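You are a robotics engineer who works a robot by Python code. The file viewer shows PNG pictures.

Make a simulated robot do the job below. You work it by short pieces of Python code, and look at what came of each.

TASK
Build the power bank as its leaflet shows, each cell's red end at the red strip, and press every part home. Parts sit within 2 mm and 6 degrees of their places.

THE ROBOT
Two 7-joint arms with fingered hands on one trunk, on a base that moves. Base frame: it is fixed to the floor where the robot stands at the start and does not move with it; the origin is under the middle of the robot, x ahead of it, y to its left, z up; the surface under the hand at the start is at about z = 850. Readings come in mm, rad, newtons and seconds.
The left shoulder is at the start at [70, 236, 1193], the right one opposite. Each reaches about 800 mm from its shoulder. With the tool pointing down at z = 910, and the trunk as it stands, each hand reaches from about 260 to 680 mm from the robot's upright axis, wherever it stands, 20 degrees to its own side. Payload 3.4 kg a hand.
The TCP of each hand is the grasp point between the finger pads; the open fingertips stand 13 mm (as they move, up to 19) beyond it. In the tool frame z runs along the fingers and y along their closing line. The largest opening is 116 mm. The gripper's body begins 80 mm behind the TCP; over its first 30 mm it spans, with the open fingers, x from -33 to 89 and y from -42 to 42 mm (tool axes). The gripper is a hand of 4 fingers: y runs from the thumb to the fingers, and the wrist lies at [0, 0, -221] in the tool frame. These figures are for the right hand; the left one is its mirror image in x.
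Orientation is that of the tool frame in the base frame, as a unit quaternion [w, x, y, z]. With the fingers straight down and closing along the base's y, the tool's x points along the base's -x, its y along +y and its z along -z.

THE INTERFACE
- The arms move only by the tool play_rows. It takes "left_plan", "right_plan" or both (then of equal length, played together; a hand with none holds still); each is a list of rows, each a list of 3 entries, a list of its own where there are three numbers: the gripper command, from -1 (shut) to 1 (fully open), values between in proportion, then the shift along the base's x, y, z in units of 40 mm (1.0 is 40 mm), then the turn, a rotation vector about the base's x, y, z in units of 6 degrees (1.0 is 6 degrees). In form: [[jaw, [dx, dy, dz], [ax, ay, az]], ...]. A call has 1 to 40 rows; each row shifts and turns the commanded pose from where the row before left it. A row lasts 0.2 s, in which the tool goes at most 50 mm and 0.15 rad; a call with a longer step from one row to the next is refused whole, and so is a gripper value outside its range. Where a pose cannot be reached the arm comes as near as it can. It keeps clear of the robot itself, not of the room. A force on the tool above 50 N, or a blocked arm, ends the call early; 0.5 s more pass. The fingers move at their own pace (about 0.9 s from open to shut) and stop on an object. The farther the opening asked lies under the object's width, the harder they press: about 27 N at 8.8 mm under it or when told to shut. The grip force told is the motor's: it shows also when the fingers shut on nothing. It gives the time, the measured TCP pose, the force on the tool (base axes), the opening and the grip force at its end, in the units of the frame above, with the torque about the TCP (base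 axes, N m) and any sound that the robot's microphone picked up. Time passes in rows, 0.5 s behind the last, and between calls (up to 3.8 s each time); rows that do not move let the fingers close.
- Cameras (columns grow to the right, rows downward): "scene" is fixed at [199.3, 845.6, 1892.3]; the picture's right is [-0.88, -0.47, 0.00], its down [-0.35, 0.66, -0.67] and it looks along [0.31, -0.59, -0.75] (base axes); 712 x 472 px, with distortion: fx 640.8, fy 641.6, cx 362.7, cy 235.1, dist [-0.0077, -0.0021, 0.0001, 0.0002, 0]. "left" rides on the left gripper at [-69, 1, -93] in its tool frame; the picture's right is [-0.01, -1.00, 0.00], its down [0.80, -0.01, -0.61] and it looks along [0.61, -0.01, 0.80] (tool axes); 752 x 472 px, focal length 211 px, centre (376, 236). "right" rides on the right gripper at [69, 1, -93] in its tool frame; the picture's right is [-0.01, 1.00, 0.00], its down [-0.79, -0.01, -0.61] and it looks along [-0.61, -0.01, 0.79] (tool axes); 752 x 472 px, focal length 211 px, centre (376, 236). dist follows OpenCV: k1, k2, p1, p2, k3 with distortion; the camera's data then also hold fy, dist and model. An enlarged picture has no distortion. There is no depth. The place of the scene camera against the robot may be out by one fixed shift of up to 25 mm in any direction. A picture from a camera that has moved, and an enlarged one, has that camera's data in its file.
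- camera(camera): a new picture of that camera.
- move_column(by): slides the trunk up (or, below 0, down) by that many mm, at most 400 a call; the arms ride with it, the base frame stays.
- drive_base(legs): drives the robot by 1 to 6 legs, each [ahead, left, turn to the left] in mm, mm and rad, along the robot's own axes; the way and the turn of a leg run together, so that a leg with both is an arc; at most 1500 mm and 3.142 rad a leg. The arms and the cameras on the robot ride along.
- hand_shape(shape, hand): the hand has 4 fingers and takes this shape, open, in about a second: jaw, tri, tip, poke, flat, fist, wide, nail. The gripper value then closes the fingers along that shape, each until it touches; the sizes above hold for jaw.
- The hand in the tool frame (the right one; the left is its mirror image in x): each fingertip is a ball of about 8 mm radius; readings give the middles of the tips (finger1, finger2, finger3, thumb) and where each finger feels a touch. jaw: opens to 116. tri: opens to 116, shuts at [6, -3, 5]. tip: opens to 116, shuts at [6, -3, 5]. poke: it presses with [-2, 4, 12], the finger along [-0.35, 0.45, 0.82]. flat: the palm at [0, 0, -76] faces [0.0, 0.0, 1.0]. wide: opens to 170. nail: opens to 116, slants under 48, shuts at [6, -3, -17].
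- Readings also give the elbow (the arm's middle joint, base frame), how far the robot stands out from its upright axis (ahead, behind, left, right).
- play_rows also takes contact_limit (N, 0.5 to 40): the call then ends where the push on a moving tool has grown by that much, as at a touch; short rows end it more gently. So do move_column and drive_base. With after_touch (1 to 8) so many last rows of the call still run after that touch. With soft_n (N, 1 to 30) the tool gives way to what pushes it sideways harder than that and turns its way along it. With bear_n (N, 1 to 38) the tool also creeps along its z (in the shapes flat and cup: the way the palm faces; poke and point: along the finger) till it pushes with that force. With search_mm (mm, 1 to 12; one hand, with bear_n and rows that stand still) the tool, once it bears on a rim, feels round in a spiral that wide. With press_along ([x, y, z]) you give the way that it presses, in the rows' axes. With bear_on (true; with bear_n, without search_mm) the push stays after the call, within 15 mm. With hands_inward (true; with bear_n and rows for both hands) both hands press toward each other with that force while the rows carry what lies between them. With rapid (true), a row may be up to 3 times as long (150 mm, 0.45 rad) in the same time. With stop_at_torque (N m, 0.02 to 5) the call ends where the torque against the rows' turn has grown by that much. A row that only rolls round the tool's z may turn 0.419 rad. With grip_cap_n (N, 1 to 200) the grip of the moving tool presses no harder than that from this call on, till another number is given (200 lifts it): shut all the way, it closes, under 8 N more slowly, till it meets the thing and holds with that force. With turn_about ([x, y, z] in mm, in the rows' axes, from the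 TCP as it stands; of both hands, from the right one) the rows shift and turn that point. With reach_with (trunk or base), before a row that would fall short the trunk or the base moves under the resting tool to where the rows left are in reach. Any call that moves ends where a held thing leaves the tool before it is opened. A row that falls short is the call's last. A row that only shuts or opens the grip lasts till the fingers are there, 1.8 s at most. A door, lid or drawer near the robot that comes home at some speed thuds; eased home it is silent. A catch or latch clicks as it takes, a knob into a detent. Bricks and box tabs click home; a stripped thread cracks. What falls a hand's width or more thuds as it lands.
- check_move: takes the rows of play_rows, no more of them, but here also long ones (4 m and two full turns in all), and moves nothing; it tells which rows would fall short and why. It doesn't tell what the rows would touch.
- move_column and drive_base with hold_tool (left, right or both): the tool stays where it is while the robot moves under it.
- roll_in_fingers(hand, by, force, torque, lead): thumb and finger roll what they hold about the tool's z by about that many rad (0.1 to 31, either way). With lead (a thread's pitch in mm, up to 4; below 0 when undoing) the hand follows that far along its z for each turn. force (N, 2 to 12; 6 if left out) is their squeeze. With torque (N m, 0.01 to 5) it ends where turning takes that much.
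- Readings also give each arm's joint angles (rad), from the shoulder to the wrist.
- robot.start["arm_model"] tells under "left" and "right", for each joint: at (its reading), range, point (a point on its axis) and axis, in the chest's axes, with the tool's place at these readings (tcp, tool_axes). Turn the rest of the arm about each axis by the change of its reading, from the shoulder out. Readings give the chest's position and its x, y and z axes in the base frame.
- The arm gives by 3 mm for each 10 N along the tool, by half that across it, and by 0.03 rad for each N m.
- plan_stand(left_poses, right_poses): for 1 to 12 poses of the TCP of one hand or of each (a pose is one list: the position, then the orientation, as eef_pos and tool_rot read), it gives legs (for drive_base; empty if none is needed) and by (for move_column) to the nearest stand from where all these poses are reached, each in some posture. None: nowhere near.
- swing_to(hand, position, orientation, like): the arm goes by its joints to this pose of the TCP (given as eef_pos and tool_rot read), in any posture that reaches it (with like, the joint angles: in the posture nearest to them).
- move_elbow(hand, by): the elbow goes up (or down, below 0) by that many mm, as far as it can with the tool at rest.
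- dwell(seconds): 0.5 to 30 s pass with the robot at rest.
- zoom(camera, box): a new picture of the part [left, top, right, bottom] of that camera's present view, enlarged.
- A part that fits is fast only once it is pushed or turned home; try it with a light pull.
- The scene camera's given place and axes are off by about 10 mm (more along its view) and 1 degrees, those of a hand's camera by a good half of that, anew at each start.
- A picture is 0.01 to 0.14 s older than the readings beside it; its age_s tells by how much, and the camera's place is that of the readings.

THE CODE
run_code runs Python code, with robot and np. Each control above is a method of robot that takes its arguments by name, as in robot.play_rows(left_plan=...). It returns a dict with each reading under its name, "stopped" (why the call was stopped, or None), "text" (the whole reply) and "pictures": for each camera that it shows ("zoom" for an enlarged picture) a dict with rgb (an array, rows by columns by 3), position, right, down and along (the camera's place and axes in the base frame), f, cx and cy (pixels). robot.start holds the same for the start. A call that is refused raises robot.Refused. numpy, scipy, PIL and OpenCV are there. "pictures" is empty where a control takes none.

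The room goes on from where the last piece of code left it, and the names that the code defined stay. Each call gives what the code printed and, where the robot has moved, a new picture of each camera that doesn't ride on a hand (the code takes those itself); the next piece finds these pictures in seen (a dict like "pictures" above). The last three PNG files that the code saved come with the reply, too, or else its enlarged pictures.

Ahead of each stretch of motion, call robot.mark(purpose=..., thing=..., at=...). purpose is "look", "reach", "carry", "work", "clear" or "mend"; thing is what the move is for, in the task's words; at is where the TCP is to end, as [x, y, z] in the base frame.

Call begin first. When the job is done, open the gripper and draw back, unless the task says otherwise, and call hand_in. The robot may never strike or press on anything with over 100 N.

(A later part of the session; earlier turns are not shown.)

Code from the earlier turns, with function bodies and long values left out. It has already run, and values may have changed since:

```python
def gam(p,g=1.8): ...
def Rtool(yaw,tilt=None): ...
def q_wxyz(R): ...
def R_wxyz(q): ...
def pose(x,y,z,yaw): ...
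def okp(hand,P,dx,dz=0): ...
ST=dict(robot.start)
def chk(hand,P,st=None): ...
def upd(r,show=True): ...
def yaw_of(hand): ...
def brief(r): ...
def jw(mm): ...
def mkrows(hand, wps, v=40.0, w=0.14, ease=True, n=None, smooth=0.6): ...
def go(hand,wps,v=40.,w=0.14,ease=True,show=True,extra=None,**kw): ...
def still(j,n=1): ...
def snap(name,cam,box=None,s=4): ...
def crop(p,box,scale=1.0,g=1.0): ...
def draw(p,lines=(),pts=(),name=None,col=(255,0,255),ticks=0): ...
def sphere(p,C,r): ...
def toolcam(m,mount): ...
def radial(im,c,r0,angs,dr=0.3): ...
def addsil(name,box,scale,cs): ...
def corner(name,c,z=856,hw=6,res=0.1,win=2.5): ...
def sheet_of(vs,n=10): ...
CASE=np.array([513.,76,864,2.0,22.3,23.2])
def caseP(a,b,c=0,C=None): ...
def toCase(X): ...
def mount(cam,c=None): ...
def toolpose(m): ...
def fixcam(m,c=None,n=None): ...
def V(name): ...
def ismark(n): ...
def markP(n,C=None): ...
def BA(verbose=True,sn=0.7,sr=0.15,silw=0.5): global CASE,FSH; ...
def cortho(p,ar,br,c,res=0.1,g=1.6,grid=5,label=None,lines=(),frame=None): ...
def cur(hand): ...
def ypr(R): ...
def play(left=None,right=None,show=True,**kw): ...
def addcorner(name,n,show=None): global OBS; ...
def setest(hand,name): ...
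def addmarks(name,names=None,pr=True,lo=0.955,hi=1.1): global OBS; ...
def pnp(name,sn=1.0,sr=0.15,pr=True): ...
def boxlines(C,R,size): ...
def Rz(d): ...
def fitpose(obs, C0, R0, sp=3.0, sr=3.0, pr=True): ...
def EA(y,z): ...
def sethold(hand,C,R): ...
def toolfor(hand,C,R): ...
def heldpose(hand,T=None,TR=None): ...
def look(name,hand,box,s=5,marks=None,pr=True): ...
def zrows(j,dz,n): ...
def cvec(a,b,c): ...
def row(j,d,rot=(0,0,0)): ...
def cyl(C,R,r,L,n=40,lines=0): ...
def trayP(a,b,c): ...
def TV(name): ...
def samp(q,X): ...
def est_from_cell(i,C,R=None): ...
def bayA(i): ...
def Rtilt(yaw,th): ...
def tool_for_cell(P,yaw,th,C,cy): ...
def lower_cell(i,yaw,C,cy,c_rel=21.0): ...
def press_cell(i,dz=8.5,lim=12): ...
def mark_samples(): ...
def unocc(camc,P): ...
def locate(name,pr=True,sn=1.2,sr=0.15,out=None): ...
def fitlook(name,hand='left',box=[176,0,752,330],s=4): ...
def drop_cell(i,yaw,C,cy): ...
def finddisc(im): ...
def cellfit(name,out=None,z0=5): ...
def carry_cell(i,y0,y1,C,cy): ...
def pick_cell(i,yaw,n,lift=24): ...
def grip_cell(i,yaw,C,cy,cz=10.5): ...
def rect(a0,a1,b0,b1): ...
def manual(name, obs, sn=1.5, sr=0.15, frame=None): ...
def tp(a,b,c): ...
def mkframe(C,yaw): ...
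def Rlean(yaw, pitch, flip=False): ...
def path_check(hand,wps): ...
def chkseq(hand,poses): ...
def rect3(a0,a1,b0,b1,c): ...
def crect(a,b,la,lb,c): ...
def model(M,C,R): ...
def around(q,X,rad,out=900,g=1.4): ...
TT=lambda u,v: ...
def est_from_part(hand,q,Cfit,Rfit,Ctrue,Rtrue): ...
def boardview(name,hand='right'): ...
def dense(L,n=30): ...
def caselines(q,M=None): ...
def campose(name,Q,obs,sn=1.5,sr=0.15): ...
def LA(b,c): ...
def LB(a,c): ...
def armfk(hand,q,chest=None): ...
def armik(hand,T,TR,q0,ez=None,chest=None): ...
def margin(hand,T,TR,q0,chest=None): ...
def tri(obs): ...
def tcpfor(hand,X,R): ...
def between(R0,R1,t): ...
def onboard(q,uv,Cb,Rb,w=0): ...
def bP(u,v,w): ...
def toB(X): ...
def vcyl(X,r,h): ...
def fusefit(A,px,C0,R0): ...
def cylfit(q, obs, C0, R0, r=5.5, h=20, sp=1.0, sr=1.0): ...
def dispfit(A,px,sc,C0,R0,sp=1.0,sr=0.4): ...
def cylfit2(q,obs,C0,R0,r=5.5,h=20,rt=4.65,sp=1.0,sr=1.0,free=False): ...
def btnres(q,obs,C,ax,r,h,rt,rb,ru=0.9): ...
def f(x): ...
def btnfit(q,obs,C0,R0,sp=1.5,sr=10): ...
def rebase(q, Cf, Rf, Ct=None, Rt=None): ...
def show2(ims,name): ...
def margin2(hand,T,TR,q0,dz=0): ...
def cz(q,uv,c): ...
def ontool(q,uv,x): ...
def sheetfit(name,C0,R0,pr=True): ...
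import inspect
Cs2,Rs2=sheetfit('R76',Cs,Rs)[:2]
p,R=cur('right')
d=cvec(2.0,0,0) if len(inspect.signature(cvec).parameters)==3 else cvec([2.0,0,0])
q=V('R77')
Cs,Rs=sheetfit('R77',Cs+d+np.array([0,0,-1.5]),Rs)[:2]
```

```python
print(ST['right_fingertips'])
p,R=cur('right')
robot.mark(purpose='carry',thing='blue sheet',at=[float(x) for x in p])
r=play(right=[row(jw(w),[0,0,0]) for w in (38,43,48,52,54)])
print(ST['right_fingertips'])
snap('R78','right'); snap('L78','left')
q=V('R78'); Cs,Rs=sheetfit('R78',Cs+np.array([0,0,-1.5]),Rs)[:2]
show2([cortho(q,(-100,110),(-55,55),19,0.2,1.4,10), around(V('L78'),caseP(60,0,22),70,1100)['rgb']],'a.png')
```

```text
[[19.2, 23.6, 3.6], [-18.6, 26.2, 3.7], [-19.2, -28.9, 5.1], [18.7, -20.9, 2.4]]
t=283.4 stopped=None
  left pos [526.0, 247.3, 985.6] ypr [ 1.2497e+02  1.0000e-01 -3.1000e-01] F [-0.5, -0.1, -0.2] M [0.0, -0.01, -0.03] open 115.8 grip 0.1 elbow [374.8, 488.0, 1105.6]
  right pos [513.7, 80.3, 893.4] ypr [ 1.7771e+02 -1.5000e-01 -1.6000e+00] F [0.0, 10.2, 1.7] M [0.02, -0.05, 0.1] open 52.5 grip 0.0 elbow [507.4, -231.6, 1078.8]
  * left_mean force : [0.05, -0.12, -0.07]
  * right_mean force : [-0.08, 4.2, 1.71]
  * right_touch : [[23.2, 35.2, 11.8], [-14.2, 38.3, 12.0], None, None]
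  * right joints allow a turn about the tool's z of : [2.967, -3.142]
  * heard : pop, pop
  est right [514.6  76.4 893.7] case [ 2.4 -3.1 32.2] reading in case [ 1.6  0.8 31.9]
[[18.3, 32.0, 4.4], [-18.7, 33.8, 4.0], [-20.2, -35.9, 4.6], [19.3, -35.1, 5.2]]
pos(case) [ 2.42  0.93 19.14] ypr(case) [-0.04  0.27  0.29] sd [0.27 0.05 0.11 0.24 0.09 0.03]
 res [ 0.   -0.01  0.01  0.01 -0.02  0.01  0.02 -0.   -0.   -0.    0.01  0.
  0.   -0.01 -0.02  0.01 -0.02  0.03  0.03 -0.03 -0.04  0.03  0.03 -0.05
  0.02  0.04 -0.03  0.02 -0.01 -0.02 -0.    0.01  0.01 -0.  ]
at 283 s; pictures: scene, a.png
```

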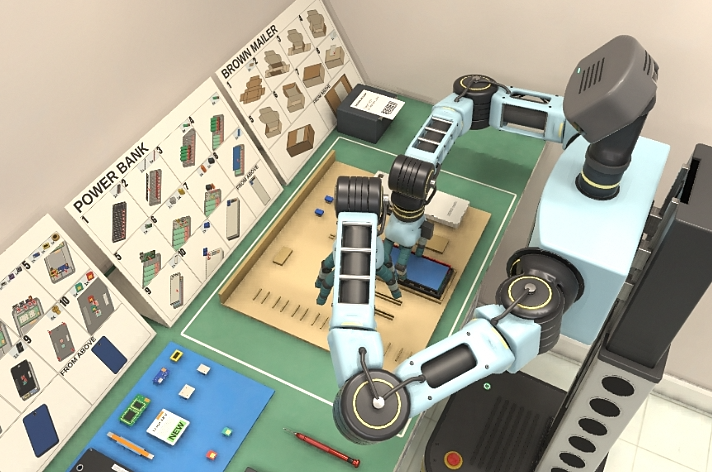

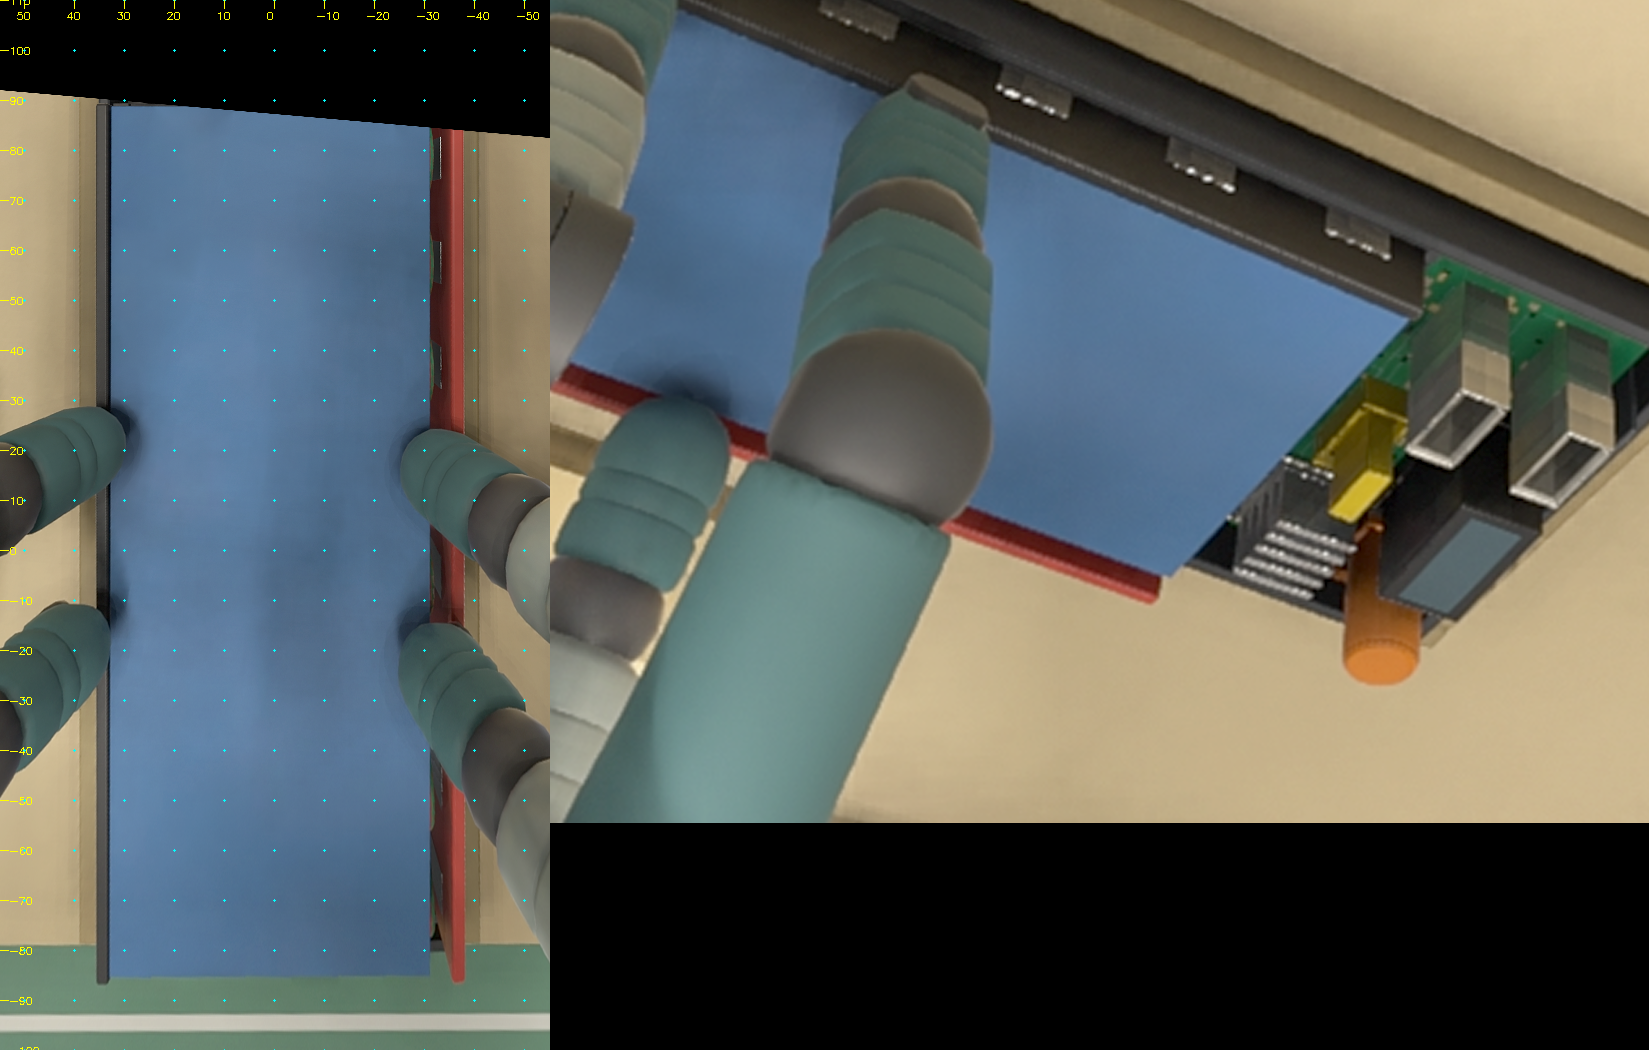

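```python
a=V('R77'); b=V('R78')
show2([around(a,caseP(-70,0,18),55,1000)['rgb'],around(b,caseP(-70,0,18),55,1000)['rgb']],'a.png')
show2([around(V('L77'),caseP(70,25,15),32,1000)['rgb'],around(V('L78'),caseP(70,25,15),32,1000)['rgb']],'b.png')
show2([cortho(a,(-10,90),(-50,-20),20,0.1,1.5,5),cortho(b,(-10,90),(-50,-20),20,0.1,1.5,5),cortho(a,(-10,90),(20,50),20,0.1,1.8,5),cortho(b,(-10,90),(20,50),20,0.1,1.8,5)],'c.png')
```

```text
at 283 s; pictures: a.png, b.png, c.png
```

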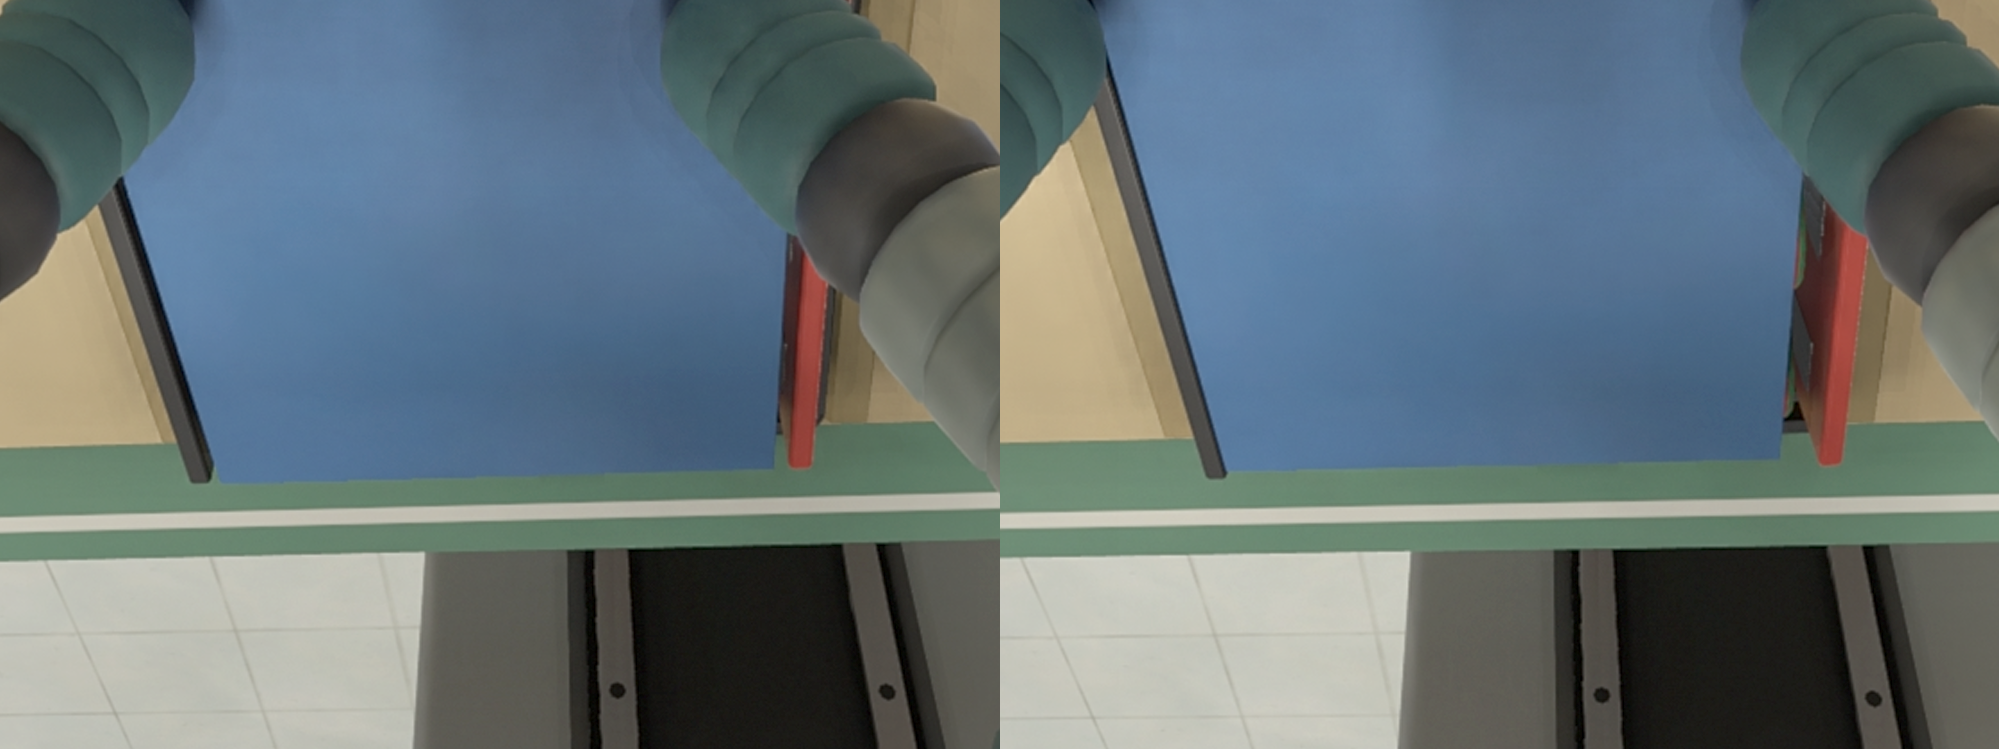

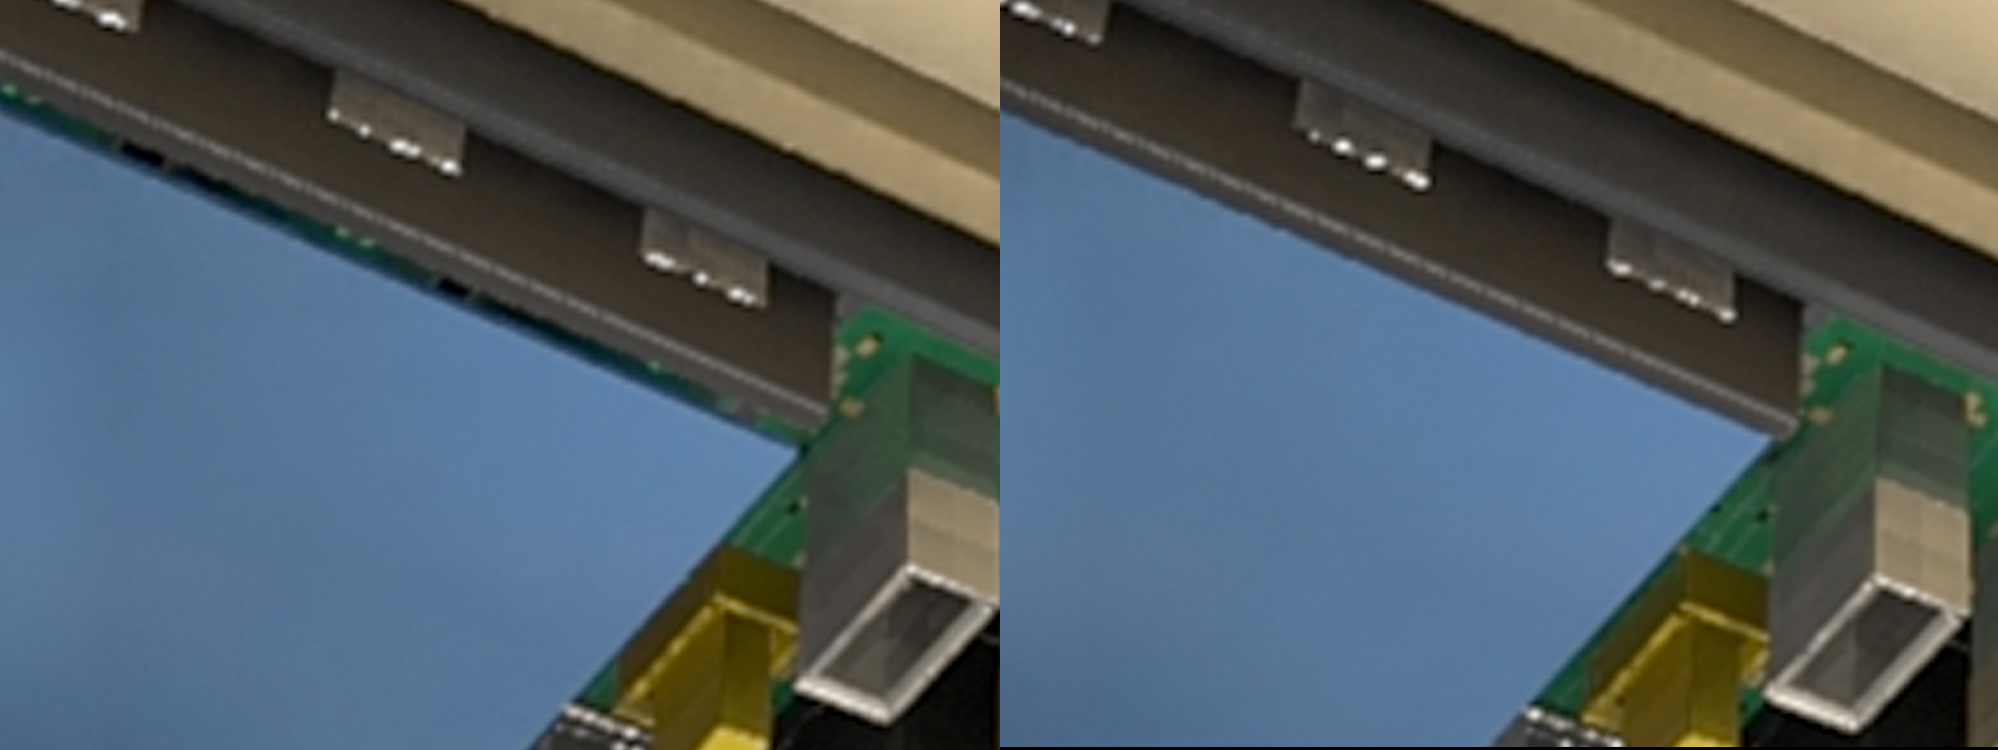

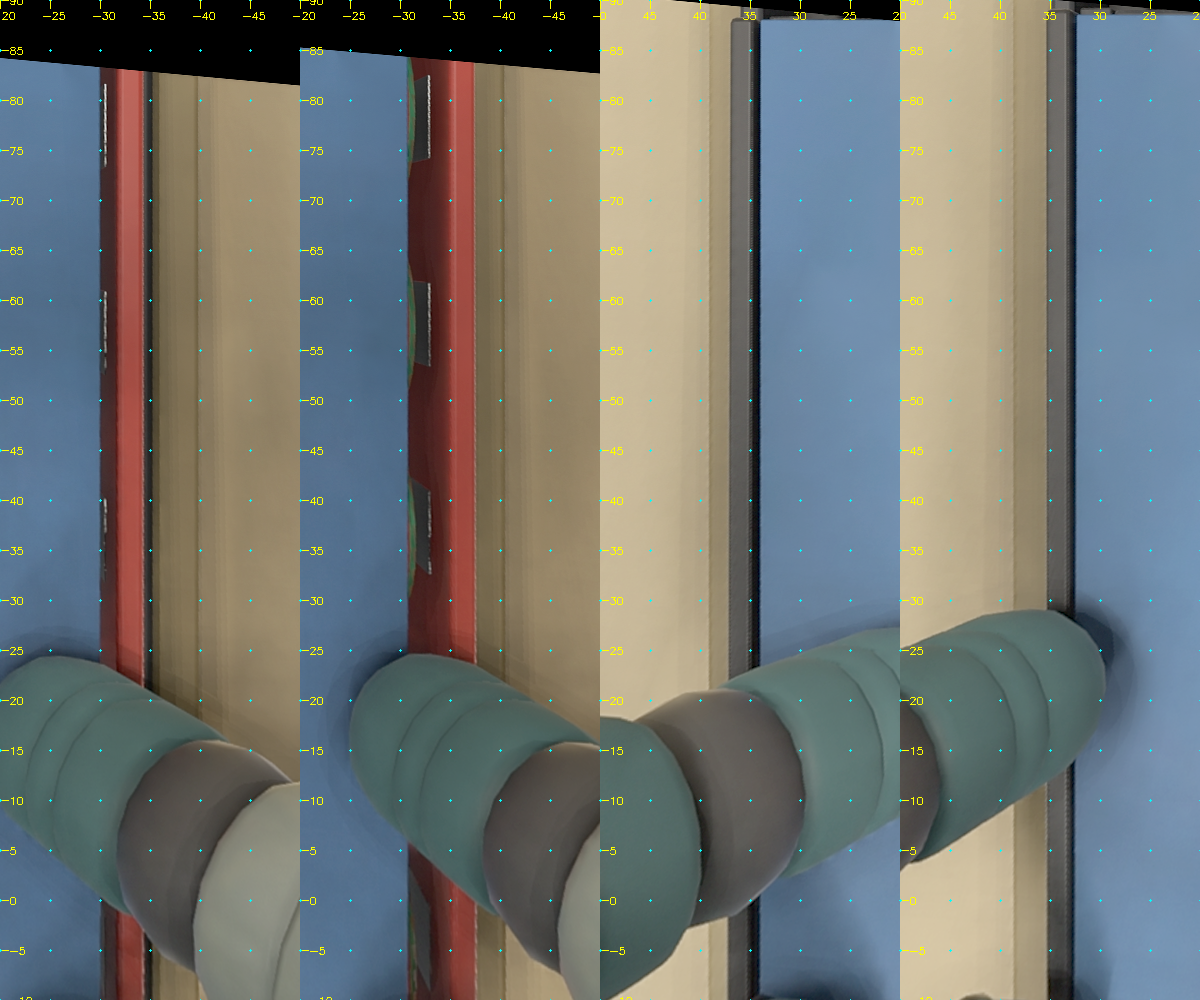

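```python
p,R=cur('right')
db=cvec(0,1,0)
robot.mark(purpose='mend',thing='red strip',at=[float(x) for x in p+db*3.5+np.array([0,0,12])])
j=jw(47)
r=play(right=[row(j,db*2.5),row(j,db*1.0),row(j,[0,0,0.5]),row(j,[0,0,2.5]),row(j,[0,0,4.5]),row(j,[0,0,4.5])])
print(ST['right_fingertips'])
snap('R79','right'); snap('L79','left')
q=V('R79'); Cs,Rs=sheetfit('R79',Cs,Rs)[:2]
show2([cortho(q,(-100,110),(-55,55),19,0.2,1.4,10), around(V('L79'),caseP(60,0,22),70,1100)['rgb']],'a.png')
```

```text
t=285.1 stopped=None
  left pos [527.3, 246.2, 985.6] ypr [ 1.2497e+02 -6.0000e-02 -3.6000e-01] F [0.3, 0.1, -0.3] M [0.02, 0.0, -0.01] open 115.8 grip 0.2 elbow [371.5, 483.7, 1102.4]
  right pos [513.4, 81.3, 903.5] ypr [ 1.7748e+02 -1.5000e-01 -1.4900e+00] F [0.1, 0.2, -0.7] M [-0.01, -0.01, -0.02] open 47.3 grip 0.0 elbow [507.7, -228.1, 1084.4]
  * right joints allow a turn about the tool's z of : [2.967, -3.142]
  est right [514.5  79.9 905.7] case [ 2.4  0.4 44.2] reading in case [ 1.3  1.8 42. ]
[[18.4, 30.6, 5.8], [-19.0, 32.3, 5.4], [-18.8, -29.9, 4.6], [19.7, -32.3, 5.2]]
pos(case) [ 2.85  3.72 19.12] ypr(case) [ 0.01 -0.06 -0.02] sd [0.27 0.05 0.12 0.24 0.1  0.03]
 res [ 0.03 -0.02 -0.    0.01 -0.01 -0.01  0.    0.01  0.02 -0.02  0.   -0.02
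  0.02 -0.01 -0.03  0.   -0.04  0.05  0.05 -0.02 -0.01  0.03 -0.   -0.03
  0.01  0.02 -0.02  0.03 -0.01 -0.03 -0.    0.    0.01  0.  ]
at 285 s; pictures: scene, a.png
```

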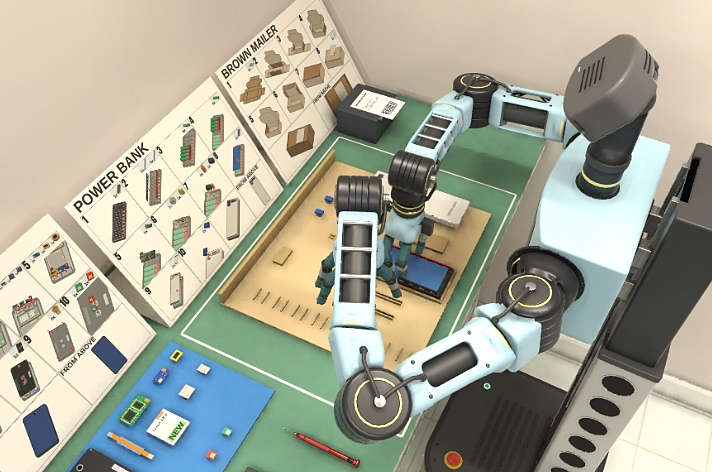

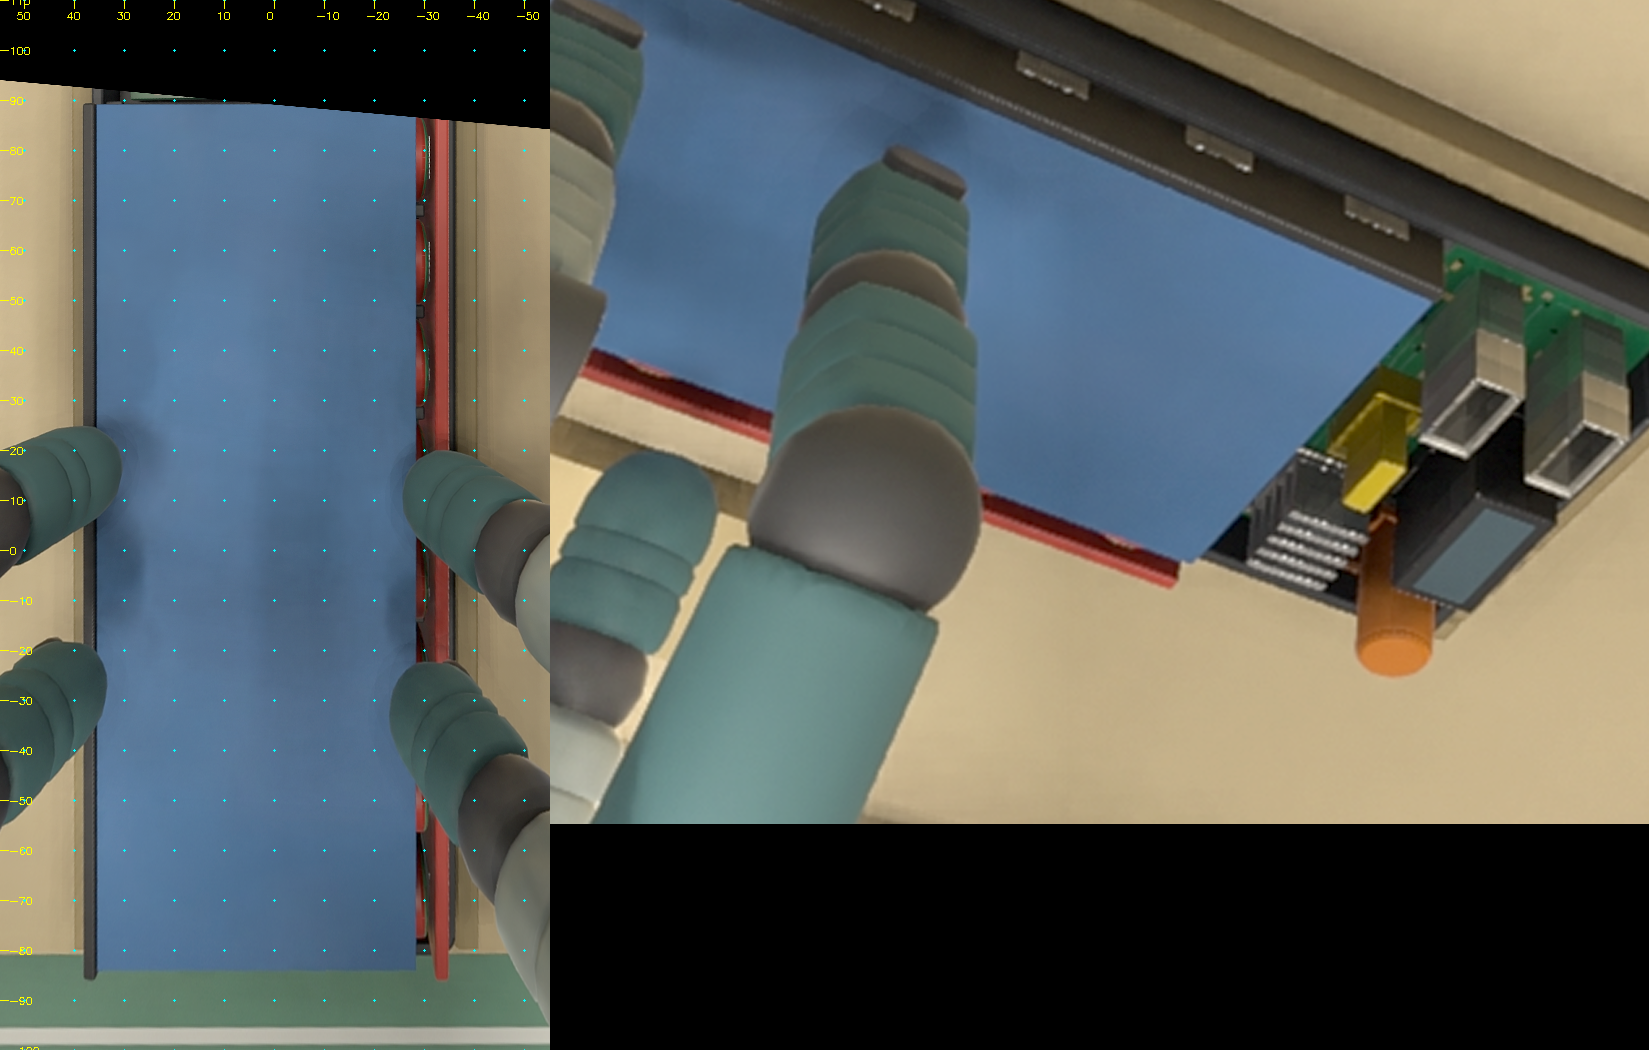

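```python
Ls=[around(V(n),caseP(75,28,14),26,900)['rgb'] for n in ('L77','L79')]
show2(Ls,'b.png')
Ls=[around(V(n),caseP(75,-33,18),26,900)['rgb'] for n in ('L77','L79')]
show2(Ls,'c.png')
show2([around(V(n),caseP(-75,0,18),55,1000)['rgb'] for n in ('R77','R79')],'a.png')
```

```text
at 285 s; pictures: b.png, c.png, a.png
```

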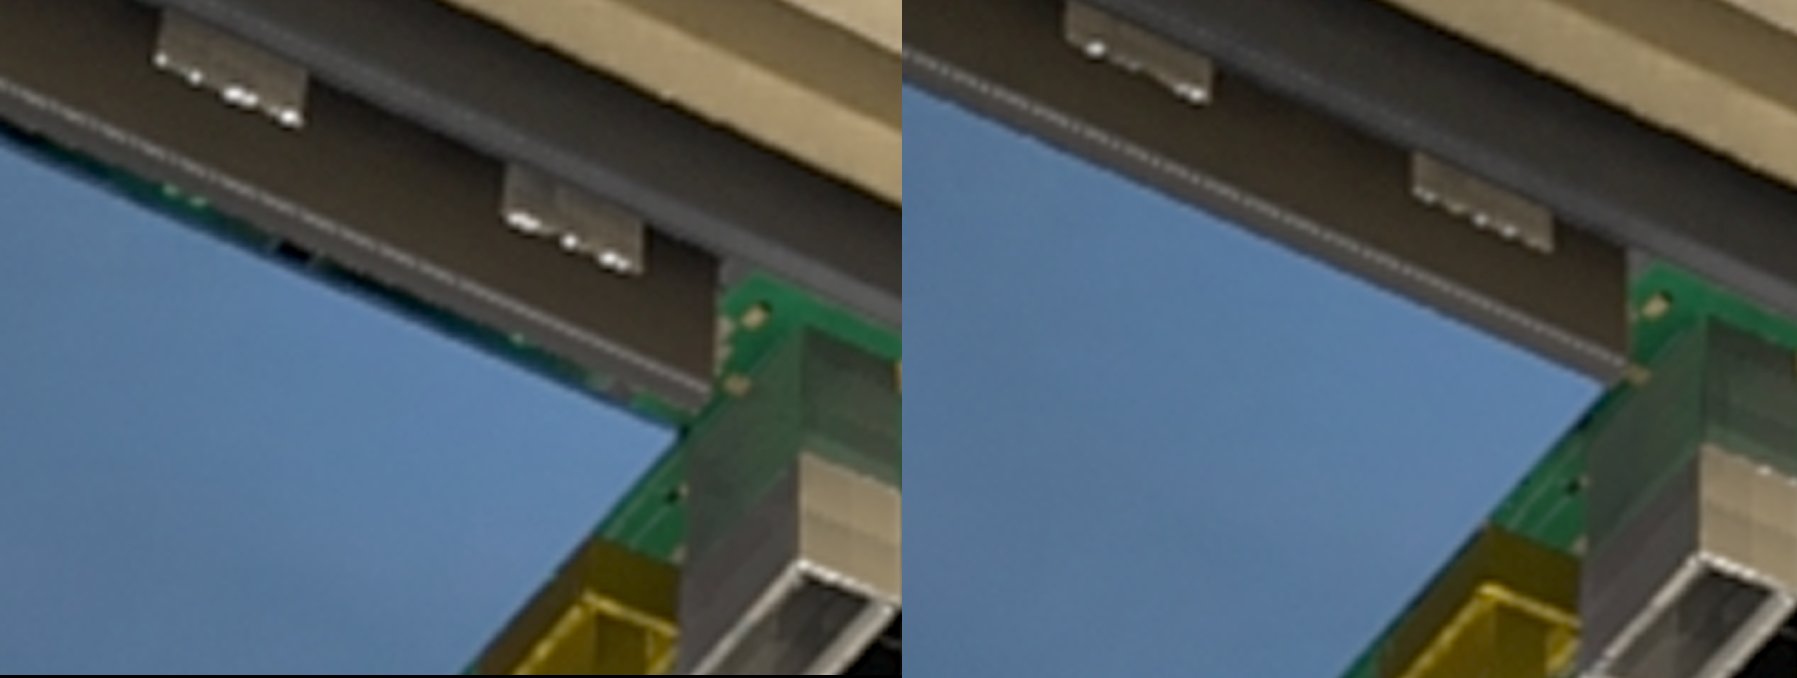

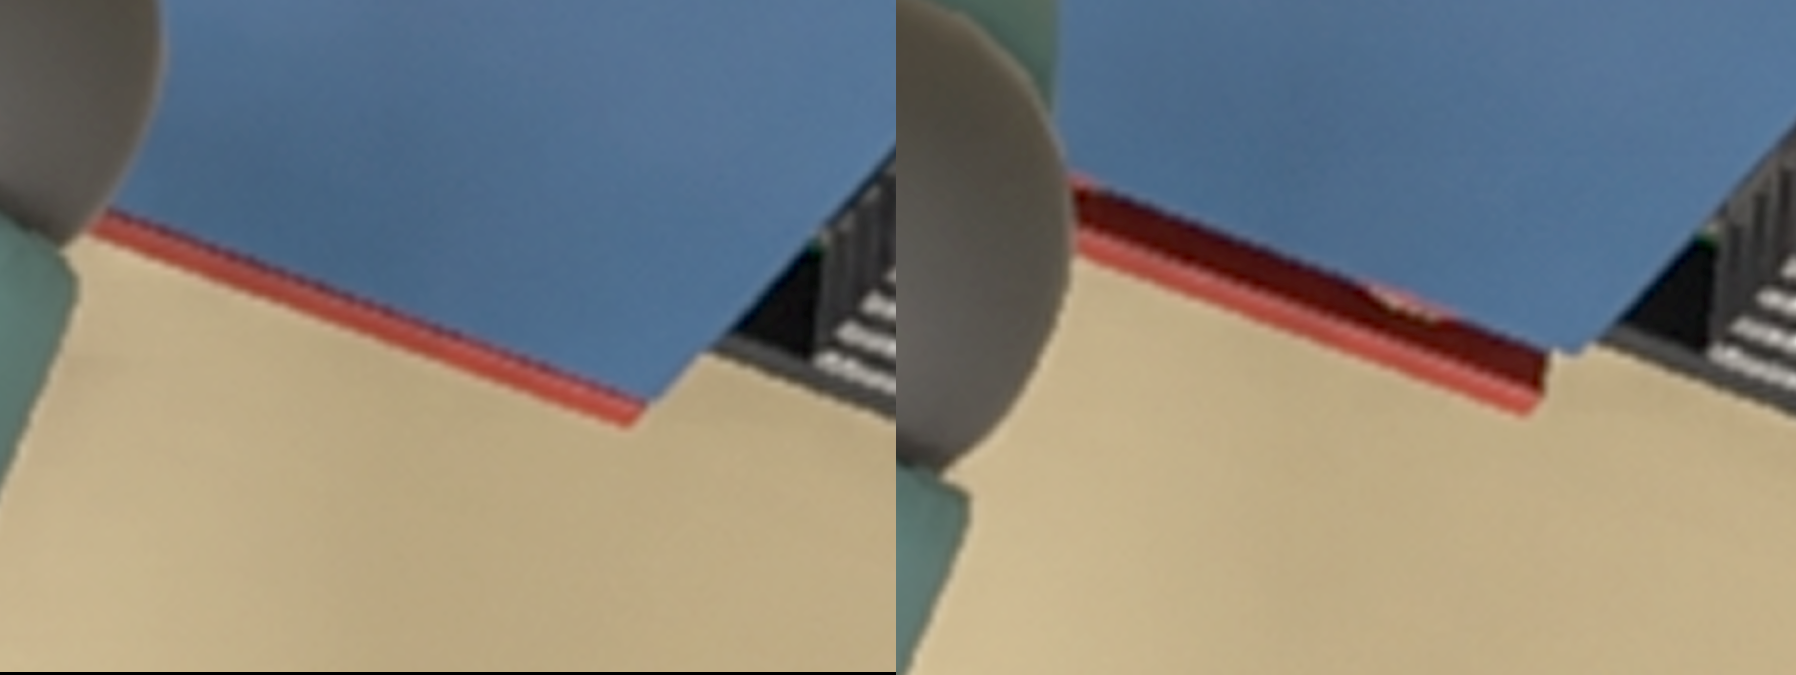

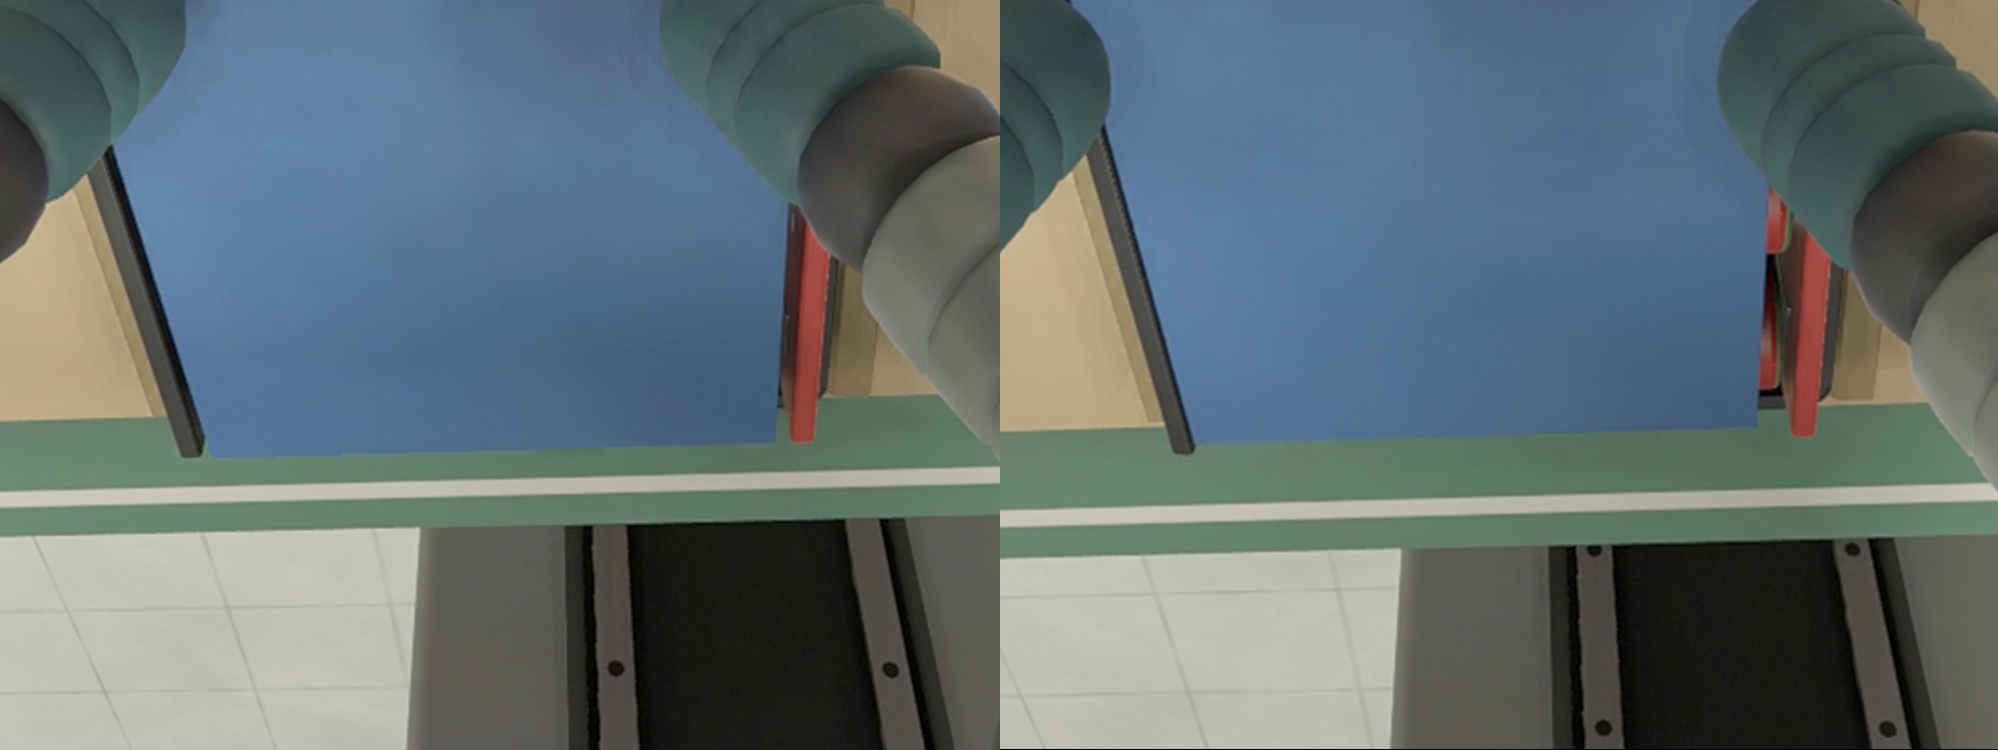

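```python
Q=around(V('L79'),caseP(60,0,22),70,1200); draw(Q,caselines(Q),name='a.png',ticks=100)
q=V('R79')
show2([cortho(q,(30,95),(-48,-24),10.1,0.07,1.8,2),cortho(q,(30,95),(-48,-24),20,0.07,1.8,2),cortho(q,(30,95),(24,48),20,0.07,1.8,2),cortho(q,(30,95),(24,48),3,0.07,1.8,2),cortho(q,(30,95),(-50,-26),3,0.07,1.8,2)],'b.png')
print(toCase(q['position']),toCase(q['T']))
```

```text
[ 65.66317117  -8.6923764  134.62092536] [ 2.36971057  1.85127387 42.60652905]
at 285 s; pictures: a.png, b.png
```

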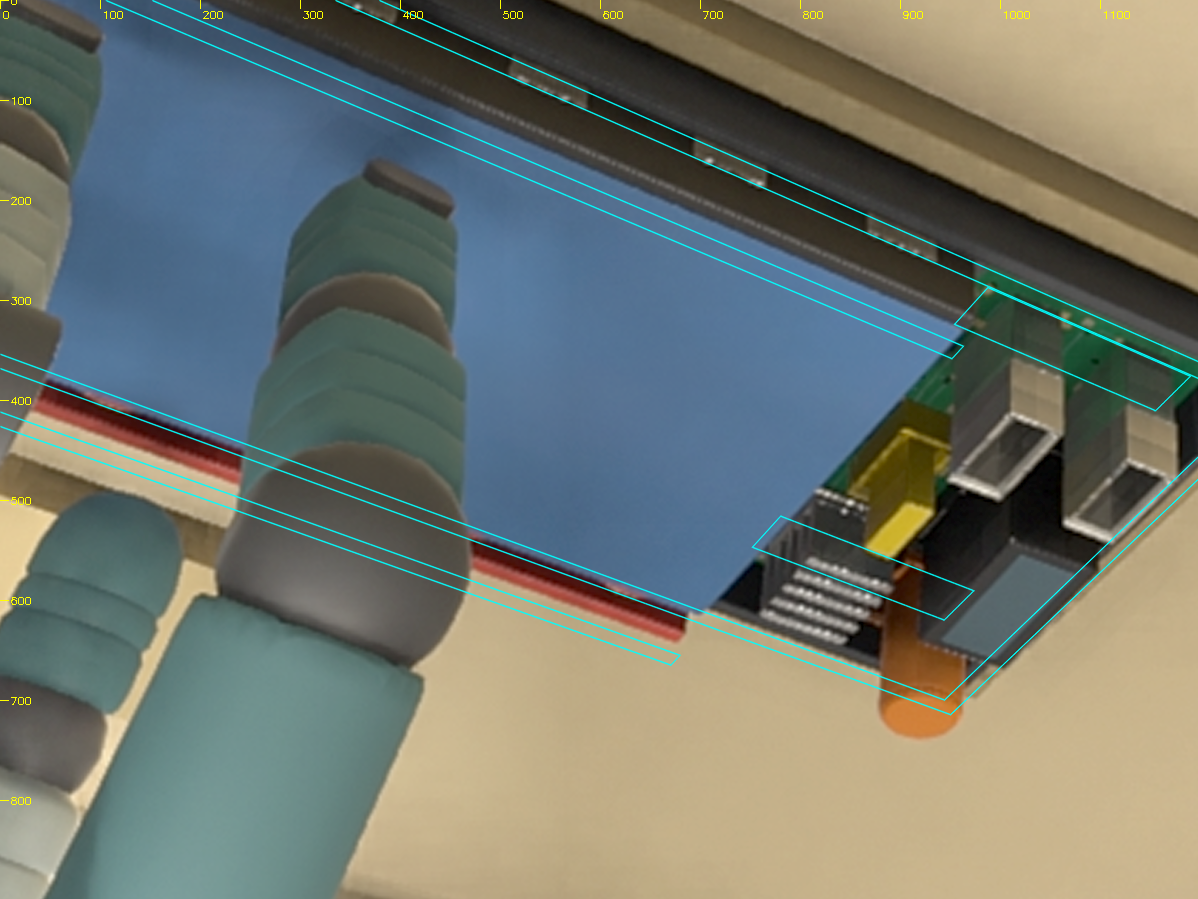

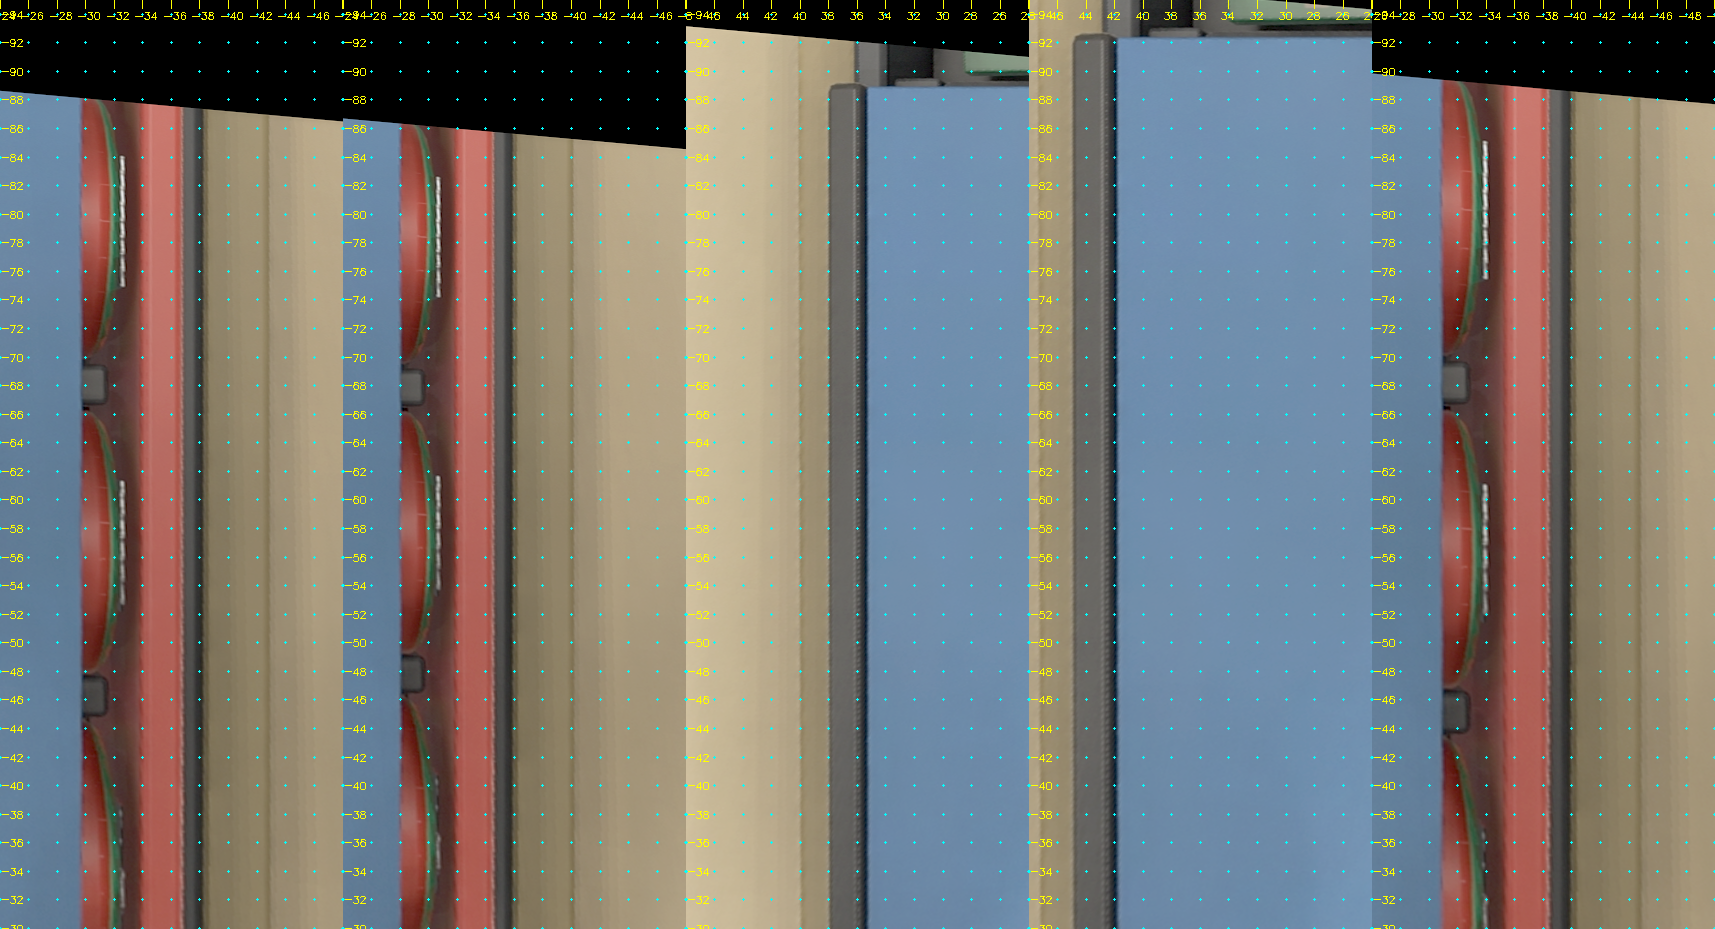

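```python
p,R=cur('right'); q=V('R79')
# level the tool and square it with the case, by what the camera measured
Rt=Rtool(180+CASE[3]); dR=Rt*q['TR'].inv(); print(np.degrees(dR.as_rotvec()))
Rn=dR*R
tgt=p+(Cs+np.array([0,0,16.3])-q['T'])
print(toCase(tgt))
robot.mark(purpose='mend',thing='blue sheet',at=[float(x) for x in tgt+np.array([0,0,-2.5])])
r=go('right',[(tgt,Rn,jw(34))],v=12)
r=play(right=zrows(jw(34),-4.8,12),contact_limit=1.2)
print(ST['right_fingertips'])
snap('R80','right'); q=V('R80'); Cs,Rs=sheetfit('R80',Cs,Rs)[:2]
print(toCase(q['T']),ypr(q['TR']))
```

```text
[-1.42689031 -0.09924428  4.33161598]
[ 2.82982837  2.22980199 37.05639915]
t=286.0 stopped=None
  left pos [527.3, 246.1, 985.6] ypr [ 1.2497e+02 -6.0000e-02 -3.6000e-01] F [-0.3, 0.0, 0.4] M [0.04, 0.05, 0.0] open 115.8 grip 0.0 elbow [371.5, 483.7, 1102.4]
  right pos [514.0, 83.0, 897.9] ypr [-1.784e+02 -2.300e-01  1.100e-01] F [1.0, 0.7, -0.3] M [0.05, -0.01, -0.03] open 34.4 grip 0.0 elbow [505.7, -223.7, 1085.1]
  * right joints allow a turn about the tool's z of : [2.967, -2.967]
  est right [514.9  81.8 898.5] case [ 2.8  2.2 37.1] reading in case [ 2.   3.5 36.4]
t=288.9 stopped=stopped in row 12 (right hand): the force on the tool changed by as much as was asked; the commanded pose now lies on the row's line, as far along as the tool got
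  left pos [527.3, 246.0, 985.6] ypr [ 1.2497e+02 -6.0000e-02 -3.6000e-01] F [-0.3, -0.5, 0.1] M [0.04, 0.0, 0.0] open 115.8 grip 0.1 elbow [371.5, 483.7, 1102.4]
  right pos [513.7, 82.4, 893.4] ypr [-1.784e+02 -1.100e-01 -0.000e+00] F [-0.1, -0.9, 1.5] M [0.01, 0.01, 0.0] open 33.0 grip 0.1 elbow [507.9, -219.4, 1078.9]
  * right_touch : [None, None, [-17.6, -27.1, 14.6], [19.5, -26.7, 13.6]]
  * right joints allow a turn about the tool's z of : [2.967, -2.967]
  * stopped in row 12 (right hand) : the force on the tool changed by as much as was asked; the commanded pose now lies on the row's line, as far along as the tool got
  est right [513.7  82.4 893.4] case [ 1.7  2.9 31.9] reading in case [ 1.7  2.9 31.9]
[[18.7, 25.4, 4.5], [-18.4, 24.8, 4.2], [-18.8, -25.0, 4.7], [18.7, -25.0, 6.2]]
pos(case) [ 2.21  4.44 19.04] ypr(case) [-0.12  0.22  0.02] sd [0.26 0.05 0.1  0.24 0.09 0.03]
 res [-0.    0.02  0.   -0.03 -0.01 -0.01  0.03  0.02  0.02 -0.   -0.   -0.02
 -0.01 -0.01 -0.02 -0.03 -0.04  0.04  0.08 -0.01 -0.01  0.01  0.01 -0.
 -0.01 -0.   -0.02  0.01 -0.   -0.02  0.03  0.05 -0.05 -0.03  0.03]
[ 2.47224071  4.7869614  32.72631372] [-1.78340368e+02 -1.67504810e-01  9.76664968e-02]
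at 289 s; pictures: scene, 3401_zoom.png, 3402_zoom.png, 3403_zoom.png
```

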